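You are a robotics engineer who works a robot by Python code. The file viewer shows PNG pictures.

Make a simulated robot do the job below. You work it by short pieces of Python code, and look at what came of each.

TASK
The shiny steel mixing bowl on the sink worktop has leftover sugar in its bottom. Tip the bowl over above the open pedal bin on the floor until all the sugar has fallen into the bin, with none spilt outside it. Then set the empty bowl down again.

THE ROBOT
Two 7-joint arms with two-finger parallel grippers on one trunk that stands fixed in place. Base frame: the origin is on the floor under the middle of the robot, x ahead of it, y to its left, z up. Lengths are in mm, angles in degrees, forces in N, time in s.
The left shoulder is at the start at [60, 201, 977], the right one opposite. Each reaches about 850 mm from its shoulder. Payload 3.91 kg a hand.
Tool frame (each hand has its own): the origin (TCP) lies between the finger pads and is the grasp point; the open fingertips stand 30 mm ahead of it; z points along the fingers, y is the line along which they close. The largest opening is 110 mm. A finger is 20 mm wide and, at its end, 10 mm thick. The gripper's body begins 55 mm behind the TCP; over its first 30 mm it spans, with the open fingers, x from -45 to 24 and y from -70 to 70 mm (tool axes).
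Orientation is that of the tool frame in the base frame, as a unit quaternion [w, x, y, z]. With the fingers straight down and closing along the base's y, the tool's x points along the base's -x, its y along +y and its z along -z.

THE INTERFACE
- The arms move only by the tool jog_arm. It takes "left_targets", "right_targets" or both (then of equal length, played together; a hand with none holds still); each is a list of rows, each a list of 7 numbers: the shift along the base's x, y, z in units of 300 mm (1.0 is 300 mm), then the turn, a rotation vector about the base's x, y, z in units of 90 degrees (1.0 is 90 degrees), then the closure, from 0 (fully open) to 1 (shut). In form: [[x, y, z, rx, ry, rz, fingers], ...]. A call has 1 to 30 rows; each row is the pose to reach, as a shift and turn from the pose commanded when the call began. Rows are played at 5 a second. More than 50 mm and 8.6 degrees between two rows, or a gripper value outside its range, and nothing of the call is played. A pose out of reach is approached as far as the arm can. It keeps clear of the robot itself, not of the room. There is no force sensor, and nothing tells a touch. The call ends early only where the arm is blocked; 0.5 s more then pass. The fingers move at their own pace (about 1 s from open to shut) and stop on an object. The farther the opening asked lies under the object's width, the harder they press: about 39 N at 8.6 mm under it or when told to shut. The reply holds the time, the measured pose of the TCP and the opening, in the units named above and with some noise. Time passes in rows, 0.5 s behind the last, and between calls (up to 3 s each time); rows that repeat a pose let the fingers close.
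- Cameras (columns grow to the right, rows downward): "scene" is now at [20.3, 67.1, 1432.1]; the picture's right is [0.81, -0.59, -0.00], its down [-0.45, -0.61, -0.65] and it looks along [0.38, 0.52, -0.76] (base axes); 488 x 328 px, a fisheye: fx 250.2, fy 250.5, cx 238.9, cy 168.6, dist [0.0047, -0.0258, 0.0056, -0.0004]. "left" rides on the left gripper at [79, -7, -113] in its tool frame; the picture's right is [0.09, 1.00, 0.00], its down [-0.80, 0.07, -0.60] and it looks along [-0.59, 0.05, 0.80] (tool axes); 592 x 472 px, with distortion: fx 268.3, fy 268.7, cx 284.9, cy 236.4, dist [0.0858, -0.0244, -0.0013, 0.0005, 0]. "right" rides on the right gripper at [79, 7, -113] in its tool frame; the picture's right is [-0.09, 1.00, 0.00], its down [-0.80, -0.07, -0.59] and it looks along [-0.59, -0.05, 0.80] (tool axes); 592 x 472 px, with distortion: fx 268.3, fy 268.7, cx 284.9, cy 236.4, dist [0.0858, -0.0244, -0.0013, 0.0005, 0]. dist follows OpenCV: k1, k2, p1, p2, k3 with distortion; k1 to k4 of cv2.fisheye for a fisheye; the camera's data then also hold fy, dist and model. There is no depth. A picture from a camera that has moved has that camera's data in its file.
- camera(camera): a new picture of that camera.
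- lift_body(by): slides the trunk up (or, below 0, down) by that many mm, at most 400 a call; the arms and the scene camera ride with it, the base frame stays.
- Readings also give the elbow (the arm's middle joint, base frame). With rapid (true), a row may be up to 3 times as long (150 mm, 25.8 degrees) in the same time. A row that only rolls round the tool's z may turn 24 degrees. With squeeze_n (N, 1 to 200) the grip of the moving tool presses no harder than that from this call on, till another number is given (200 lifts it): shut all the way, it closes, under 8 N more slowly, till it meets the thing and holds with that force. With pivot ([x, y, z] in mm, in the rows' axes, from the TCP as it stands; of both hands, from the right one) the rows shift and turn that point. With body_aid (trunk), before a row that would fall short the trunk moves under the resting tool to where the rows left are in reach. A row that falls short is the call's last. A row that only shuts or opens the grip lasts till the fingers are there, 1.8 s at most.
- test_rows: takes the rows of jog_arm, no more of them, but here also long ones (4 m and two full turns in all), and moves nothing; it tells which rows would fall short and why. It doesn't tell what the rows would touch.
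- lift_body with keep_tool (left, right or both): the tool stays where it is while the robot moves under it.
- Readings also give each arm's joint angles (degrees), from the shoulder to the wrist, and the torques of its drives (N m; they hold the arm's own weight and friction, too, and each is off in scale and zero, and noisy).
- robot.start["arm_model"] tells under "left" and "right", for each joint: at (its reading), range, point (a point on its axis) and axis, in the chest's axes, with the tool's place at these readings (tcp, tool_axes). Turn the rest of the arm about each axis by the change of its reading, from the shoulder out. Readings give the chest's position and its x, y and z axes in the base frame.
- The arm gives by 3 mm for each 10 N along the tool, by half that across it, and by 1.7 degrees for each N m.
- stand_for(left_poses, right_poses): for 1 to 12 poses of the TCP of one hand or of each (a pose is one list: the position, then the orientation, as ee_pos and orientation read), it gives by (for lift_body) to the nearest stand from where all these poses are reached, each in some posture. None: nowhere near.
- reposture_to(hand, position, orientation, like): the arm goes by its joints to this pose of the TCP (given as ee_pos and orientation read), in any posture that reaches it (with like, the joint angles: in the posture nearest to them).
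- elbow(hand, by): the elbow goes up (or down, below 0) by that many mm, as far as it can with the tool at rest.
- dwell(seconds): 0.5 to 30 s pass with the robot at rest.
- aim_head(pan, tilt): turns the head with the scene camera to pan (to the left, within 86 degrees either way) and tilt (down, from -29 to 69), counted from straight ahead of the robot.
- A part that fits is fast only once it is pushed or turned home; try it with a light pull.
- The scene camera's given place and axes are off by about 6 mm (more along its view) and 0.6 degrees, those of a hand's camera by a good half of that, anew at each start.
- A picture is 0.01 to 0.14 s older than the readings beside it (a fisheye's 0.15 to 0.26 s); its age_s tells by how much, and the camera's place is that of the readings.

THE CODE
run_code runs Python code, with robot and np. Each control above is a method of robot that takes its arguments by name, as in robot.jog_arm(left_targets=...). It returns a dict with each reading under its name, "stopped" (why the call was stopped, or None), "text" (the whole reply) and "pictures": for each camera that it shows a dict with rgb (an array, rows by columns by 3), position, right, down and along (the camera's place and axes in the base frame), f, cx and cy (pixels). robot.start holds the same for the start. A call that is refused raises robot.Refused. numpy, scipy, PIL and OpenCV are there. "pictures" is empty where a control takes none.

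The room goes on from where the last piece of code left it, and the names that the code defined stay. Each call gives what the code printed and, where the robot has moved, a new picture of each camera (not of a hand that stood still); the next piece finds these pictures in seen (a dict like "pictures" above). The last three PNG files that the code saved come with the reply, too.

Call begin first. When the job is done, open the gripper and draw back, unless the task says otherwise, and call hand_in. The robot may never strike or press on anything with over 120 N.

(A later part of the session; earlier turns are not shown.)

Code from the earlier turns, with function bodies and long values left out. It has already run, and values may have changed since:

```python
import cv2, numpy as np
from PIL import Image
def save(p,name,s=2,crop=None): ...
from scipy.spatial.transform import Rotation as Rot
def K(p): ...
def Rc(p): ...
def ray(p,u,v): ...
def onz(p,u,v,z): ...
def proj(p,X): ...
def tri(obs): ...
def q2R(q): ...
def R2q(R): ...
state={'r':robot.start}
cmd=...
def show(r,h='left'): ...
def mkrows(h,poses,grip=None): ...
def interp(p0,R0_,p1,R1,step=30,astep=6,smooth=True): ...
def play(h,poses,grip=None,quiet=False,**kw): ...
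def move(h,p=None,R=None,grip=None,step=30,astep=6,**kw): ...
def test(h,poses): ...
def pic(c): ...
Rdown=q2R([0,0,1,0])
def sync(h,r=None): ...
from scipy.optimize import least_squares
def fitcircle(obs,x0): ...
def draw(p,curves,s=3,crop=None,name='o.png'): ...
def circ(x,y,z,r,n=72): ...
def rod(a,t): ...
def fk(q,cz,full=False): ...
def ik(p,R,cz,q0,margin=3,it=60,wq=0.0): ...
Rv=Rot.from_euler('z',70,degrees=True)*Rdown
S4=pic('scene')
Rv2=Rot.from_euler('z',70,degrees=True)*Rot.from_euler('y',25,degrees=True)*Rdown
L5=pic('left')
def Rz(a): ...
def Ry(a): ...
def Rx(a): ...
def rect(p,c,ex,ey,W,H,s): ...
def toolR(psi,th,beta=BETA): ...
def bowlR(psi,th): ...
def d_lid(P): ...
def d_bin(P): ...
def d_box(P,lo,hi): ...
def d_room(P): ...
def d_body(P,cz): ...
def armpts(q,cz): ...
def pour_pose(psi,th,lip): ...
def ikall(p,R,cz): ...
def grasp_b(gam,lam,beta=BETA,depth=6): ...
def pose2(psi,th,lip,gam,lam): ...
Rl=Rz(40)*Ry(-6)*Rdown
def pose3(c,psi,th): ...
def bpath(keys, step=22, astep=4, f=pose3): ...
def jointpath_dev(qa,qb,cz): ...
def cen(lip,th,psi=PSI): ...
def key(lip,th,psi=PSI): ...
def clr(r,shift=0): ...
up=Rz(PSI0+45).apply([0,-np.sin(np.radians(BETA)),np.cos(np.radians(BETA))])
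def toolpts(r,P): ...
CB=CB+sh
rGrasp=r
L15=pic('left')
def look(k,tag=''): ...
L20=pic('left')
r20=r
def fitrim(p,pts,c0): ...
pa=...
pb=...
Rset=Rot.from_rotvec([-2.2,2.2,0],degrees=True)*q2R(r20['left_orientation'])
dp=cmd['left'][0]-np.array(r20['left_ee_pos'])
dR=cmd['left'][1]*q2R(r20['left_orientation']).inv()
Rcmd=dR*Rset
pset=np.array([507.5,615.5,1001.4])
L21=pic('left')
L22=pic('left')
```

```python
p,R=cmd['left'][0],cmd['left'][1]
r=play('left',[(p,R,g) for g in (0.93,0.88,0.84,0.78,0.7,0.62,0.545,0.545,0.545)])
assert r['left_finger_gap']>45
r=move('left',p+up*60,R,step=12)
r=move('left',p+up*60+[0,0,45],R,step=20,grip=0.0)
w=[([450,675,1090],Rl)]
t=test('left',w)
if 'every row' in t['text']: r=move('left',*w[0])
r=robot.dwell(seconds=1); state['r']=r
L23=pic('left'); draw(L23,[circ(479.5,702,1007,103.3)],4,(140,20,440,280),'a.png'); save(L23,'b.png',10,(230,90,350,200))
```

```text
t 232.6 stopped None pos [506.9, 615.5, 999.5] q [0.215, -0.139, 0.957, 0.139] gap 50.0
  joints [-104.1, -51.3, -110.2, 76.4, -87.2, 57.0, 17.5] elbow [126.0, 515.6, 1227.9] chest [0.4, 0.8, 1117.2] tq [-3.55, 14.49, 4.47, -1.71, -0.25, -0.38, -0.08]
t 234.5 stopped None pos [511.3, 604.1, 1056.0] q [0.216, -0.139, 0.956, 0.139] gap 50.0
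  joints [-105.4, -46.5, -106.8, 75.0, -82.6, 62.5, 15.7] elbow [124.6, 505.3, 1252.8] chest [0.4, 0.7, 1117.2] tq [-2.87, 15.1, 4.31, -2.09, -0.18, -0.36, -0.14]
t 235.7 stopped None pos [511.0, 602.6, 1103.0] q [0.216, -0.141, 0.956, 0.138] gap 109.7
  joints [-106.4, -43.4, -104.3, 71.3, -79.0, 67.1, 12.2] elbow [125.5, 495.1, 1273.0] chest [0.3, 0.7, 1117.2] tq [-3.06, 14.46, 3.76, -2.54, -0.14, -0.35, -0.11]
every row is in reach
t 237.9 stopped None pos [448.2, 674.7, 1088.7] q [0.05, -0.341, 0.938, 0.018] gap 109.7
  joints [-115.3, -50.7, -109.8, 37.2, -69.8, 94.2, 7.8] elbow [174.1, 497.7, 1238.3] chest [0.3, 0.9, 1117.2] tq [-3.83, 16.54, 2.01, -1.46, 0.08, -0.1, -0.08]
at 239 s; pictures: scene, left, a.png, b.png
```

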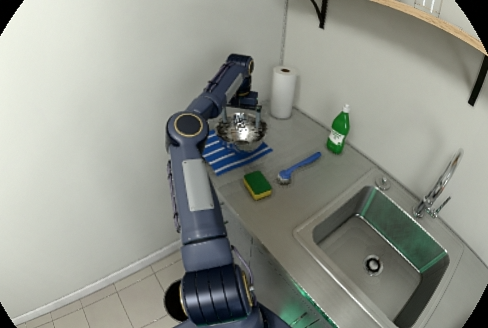

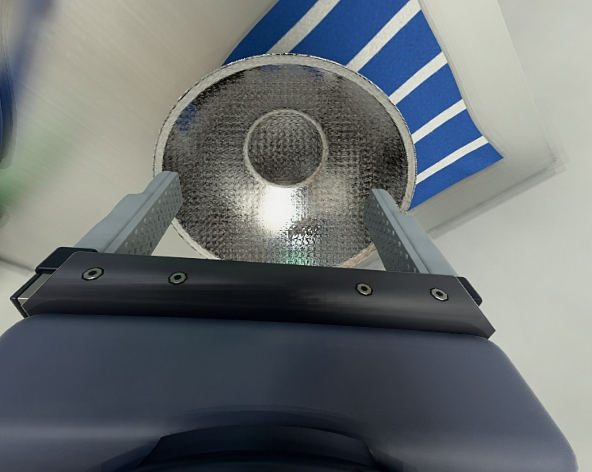

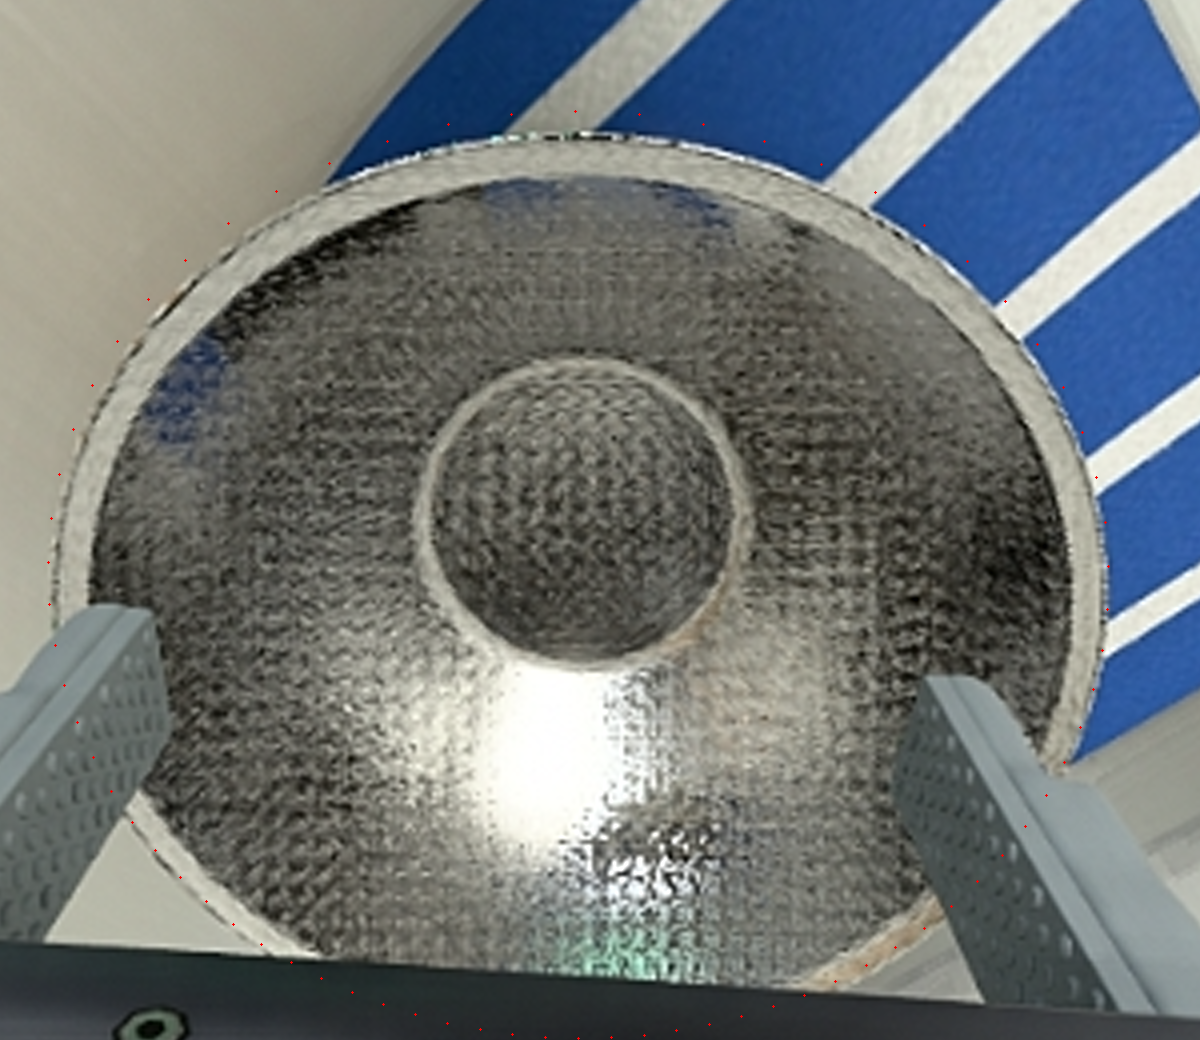

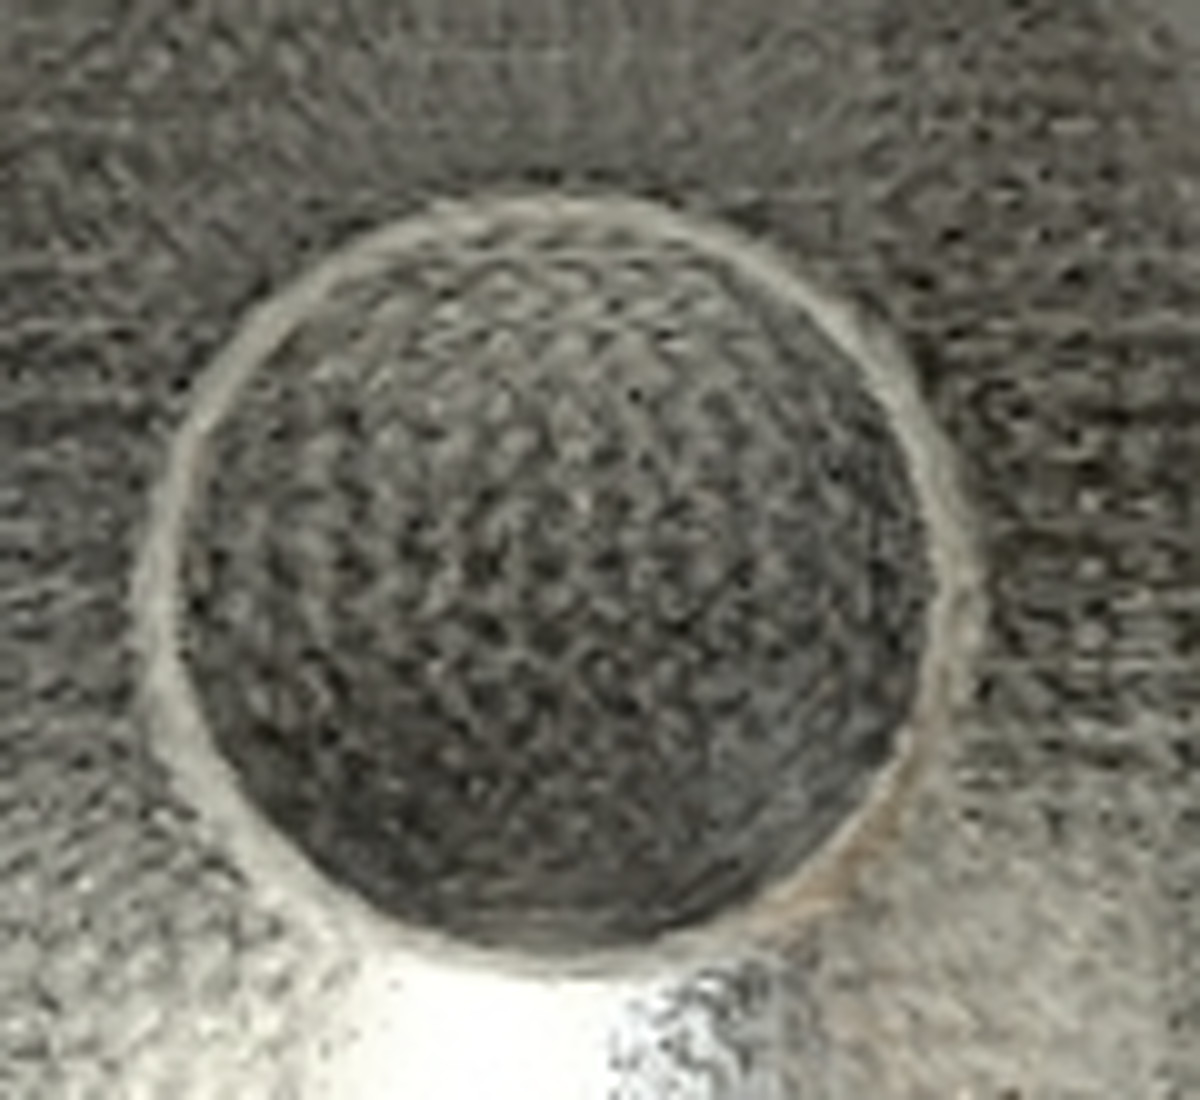

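```python
w=[([300,620,1130],Rz(50)*Rdown),([80,580,1080],Rv),([0,560,850],Rv2),([-10,560,740],Rv2)]
t=test('left',w)
if 'every row' in t['text']:
    for p,R in w:
        r=move('left',p,R); print(clr(r))
        if clr(r)[0]<40: break
r=robot.dwell(seconds=1); state['r']=r
L24=pic('left'); save(L24,'a.png',4,(120,20,420,270)); save(L5,'b.png',4,(120,20,420,270))
im=np.clip((L24['rgb']/255.)**0.5*255,0,255).astype(np.uint8); save(im,'c.png',8,(190,80,340,230))
```

```text
every row is in reach
t 241.2 stopped None pos [299.4, 619.0, 1128.8] q [0.002, -0.422, 0.907, 0.001] gap 109.7
  joints [-79.1, -33.9, -95.3, 71.7, -52.8, 92.9, 21.9] elbow [25.4, 475.5, 1321.7] chest [-0.1, 0.8, 1117.2] tq [-0.92, 11.77, 3.02, -2.99, -0.03, 0.01, -0.12]
(235, 305)
t 244.8 stopped None pos [80.2, 579.6, 1077.9] q [0.0, -0.572, 0.82, 0.002] gap 109.7
  joints [-20.5, -37.2, -69.8, 101.2, -48.8, 78.2, 24.2] elbow [-130.7, 362.1, 1346.9] chest [-0.6, -0.5, 1117.1] tq [2.33, 7.43, 3.05, -3.1, 0.0, 0.04, -0.01]
(241, 273)
t 247.6 stopped None pos [1.2, 558.6, 848.4] q [-0.177, -0.56, 0.8, -0.122] gap 109.7
  joints [-44.8, -58.8, -110.3, 93.3, -62.9, 78.8, 19.6] elbow [-145.5, 451.7, 1211.8] chest [-0.7, 0.8, 1117.0] tq [1.78, 12.57, 3.22, -0.77, 0.13, 0.38, 0.01]
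(164, 225)
t 249.4 stopped None pos [-10.5, 560.6, 738.4] q [-0.177, -0.56, 0.8, -0.121] gap 109.7
  joints [-51.1, -71.5, -119.8, 84.5, -71.7, 71.6, 18.7] elbow [-141.3, 474.4, 1130.8] chest [-0.7, 0.8, 1117.0] tq [3.01, 14.26, 2.77, 0.54, 0.11, 0.36, 0.01]
(176, 192)
at 250 s; pictures: scene, left, a.png, b.png, c.png
```

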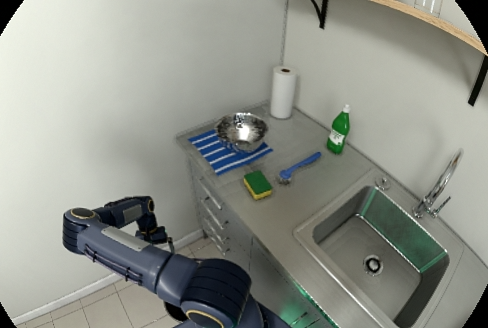

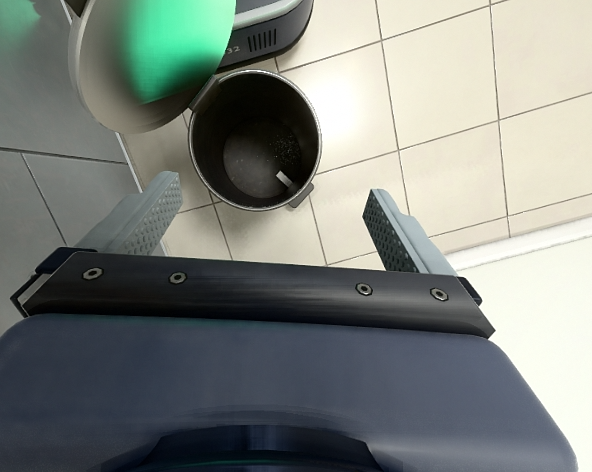

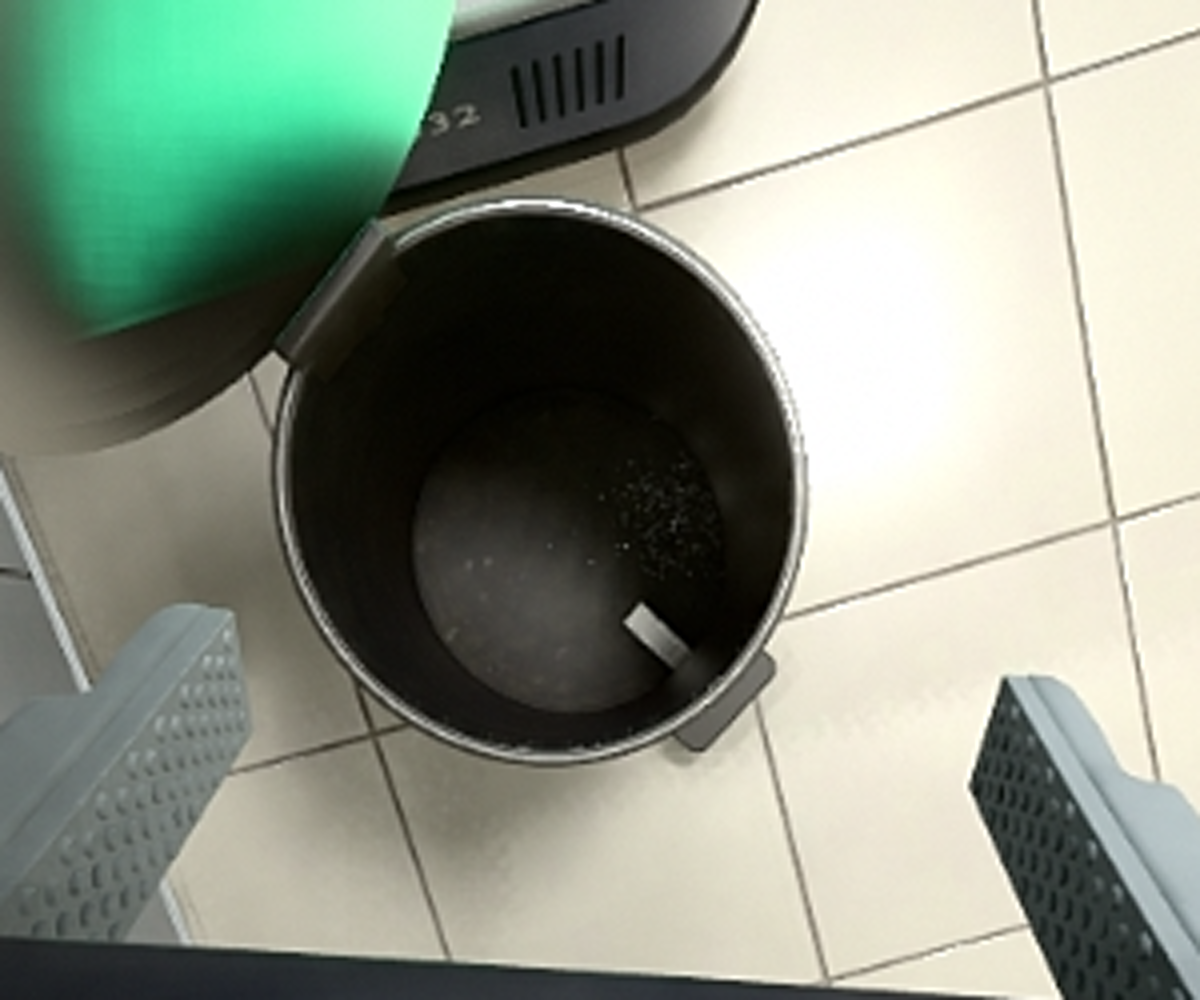

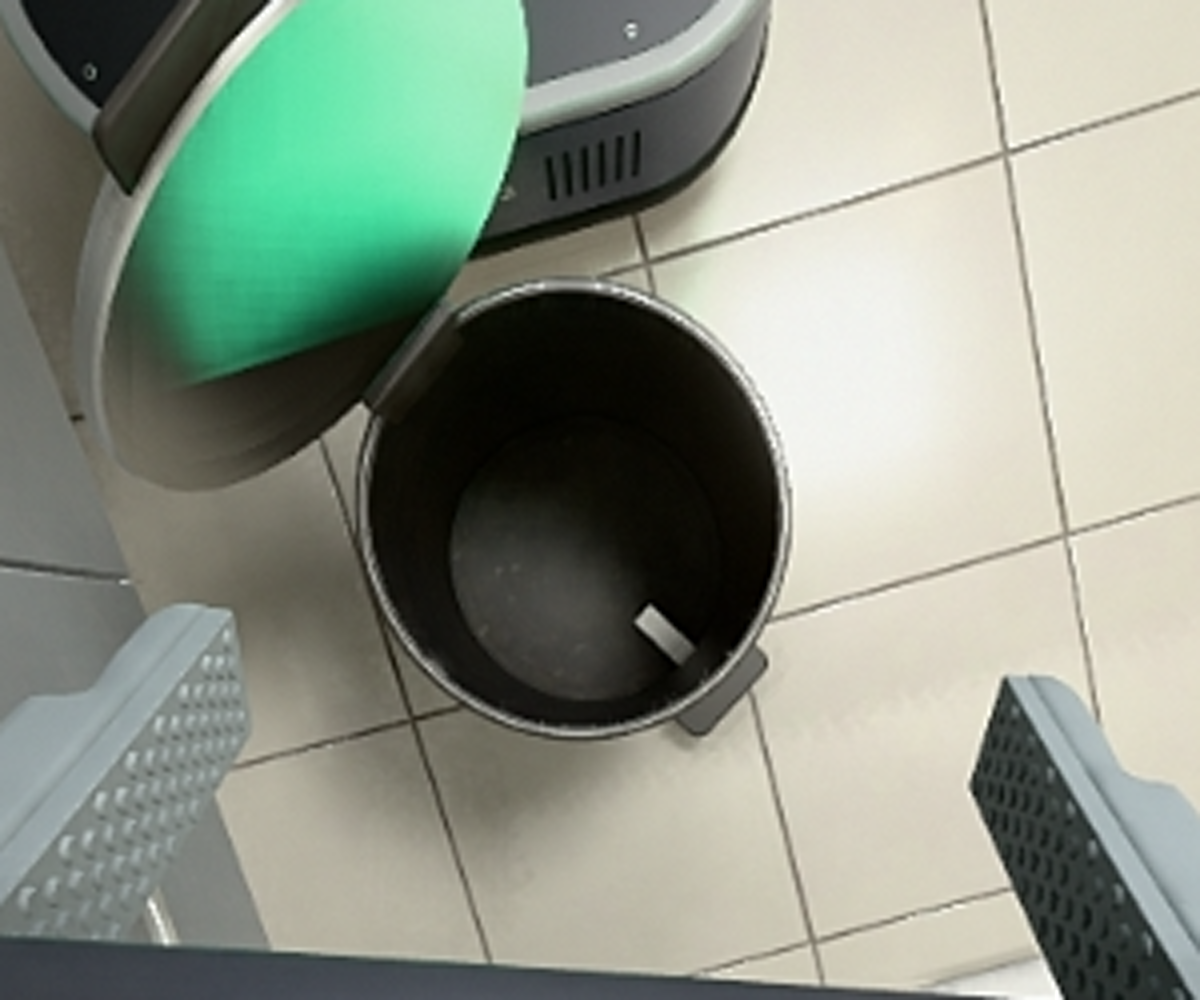

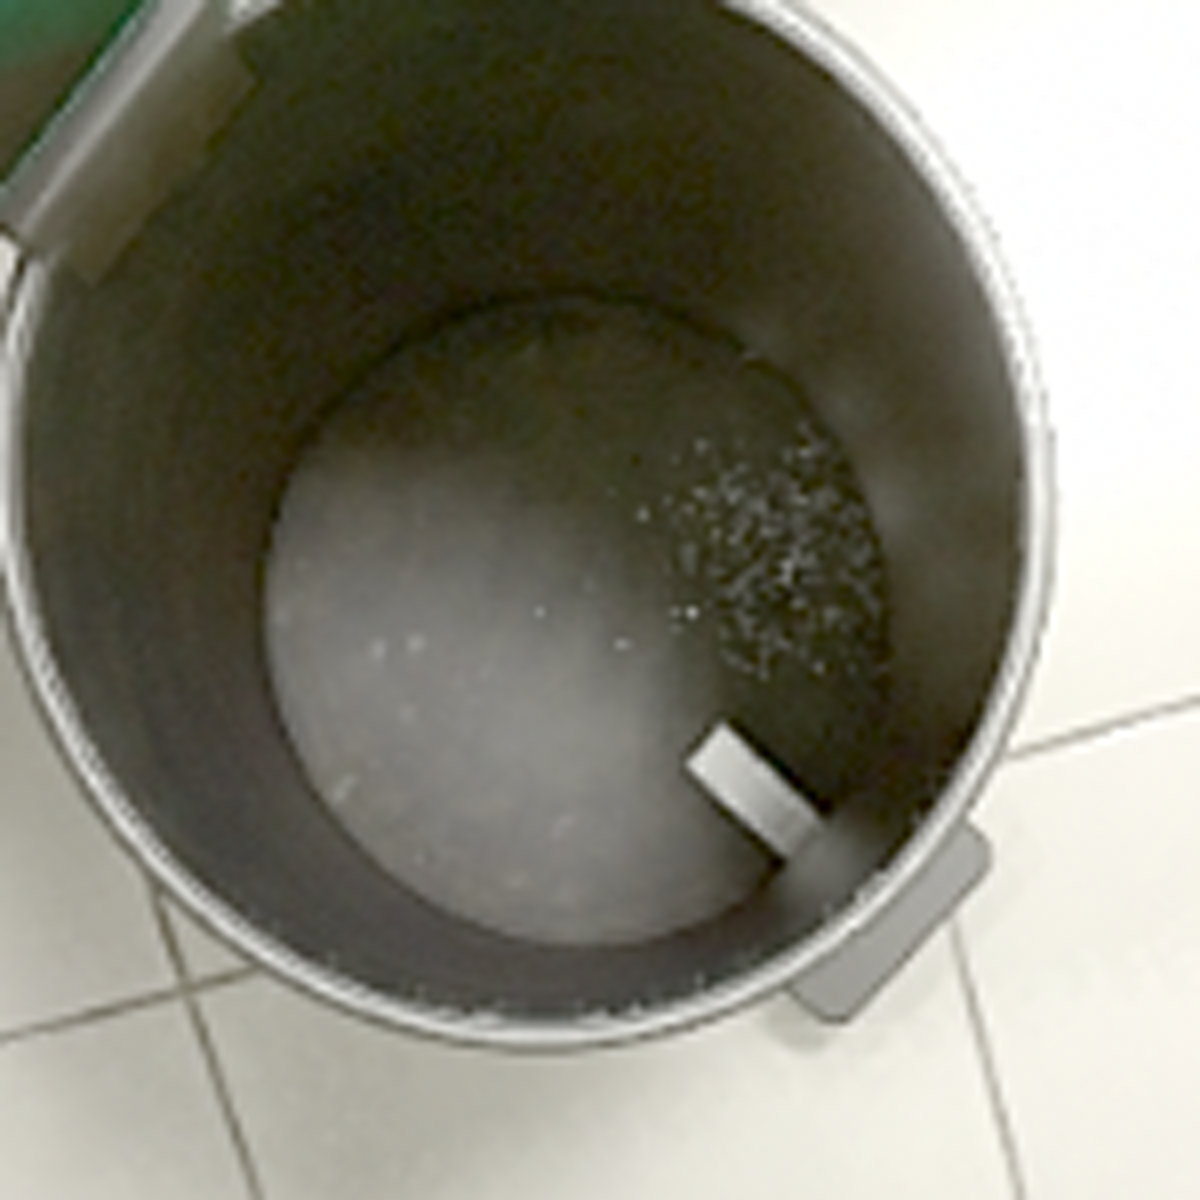

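```python
r=move('left',[0,560,880],Rv2); r=move('left',[20,540,1080],Rv)
r=robot.dwell(seconds=1); state['r']=r
Sf=pic('scene')
a=cv2.resize(np.ascontiguousarray(S4['rgb'][50:230,160:380]),None,fx=3,fy=3,interpolation=cv2.INTER_CUBIC);b=cv2.resize(np.ascontiguousarray(Sf['rgb'][50:230,160:380]),None,fx=3,fy=3,interpolation=cv2.INTER_CUBIC)
Image.fromarray(np.hstack([a,b])).save('a.png')
```

```text
t 252.3 stopped None pos [-0.7, 559.4, 879.7] q [-0.176, -0.56, 0.8, -0.121] gap 109.7
  joints [-42.2, -55.2, -107.1, 94.6, -60.0, 81.0, 18.7] elbow [-142.2, 444.0, 1233.3] chest [-0.0, -1.0, 1114.8] tq [1.96, 11.77, 2.92, -1.29, 0.22, 0.41, -0.13]
t 254.9 stopped None pos [20.2, 538.8, 1080.1] q [0.002, -0.571, 0.821, 0.003] gap 109.7
  joints [-1.8, -41.1, -60.6, 109.1, -47.4, 76.9, 17.2] elbow [-161.5, 295.1, 1356.7] chest [-0.1, 0.1, 1117.6] tq [2.01, 5.02, 2.64, -3.37, -0.06, -0.08, -0.1]
at 256 s; pictures: scene, left, a.png
```

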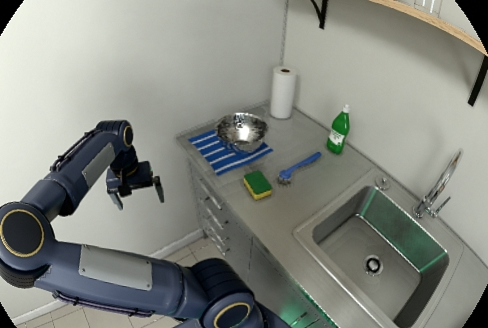

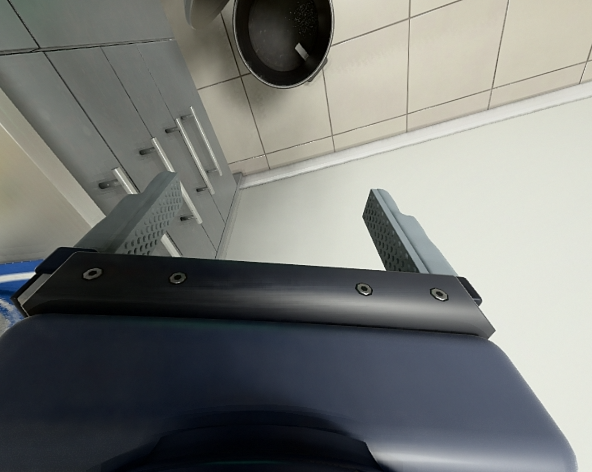

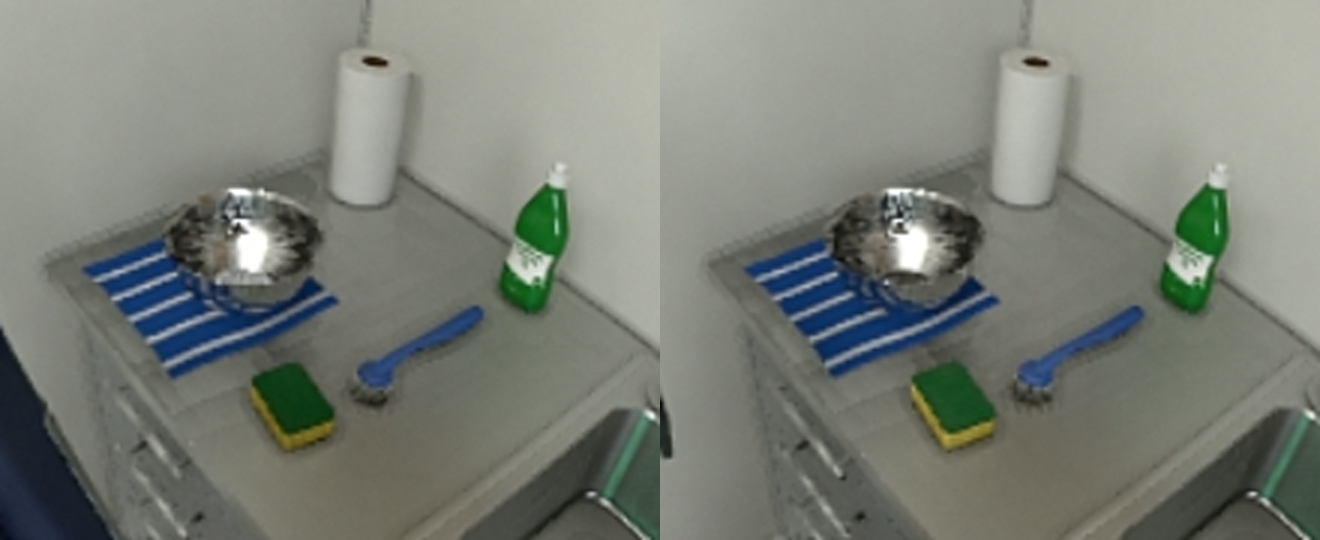

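Request:
hand_in()

```text
Handed in.
```

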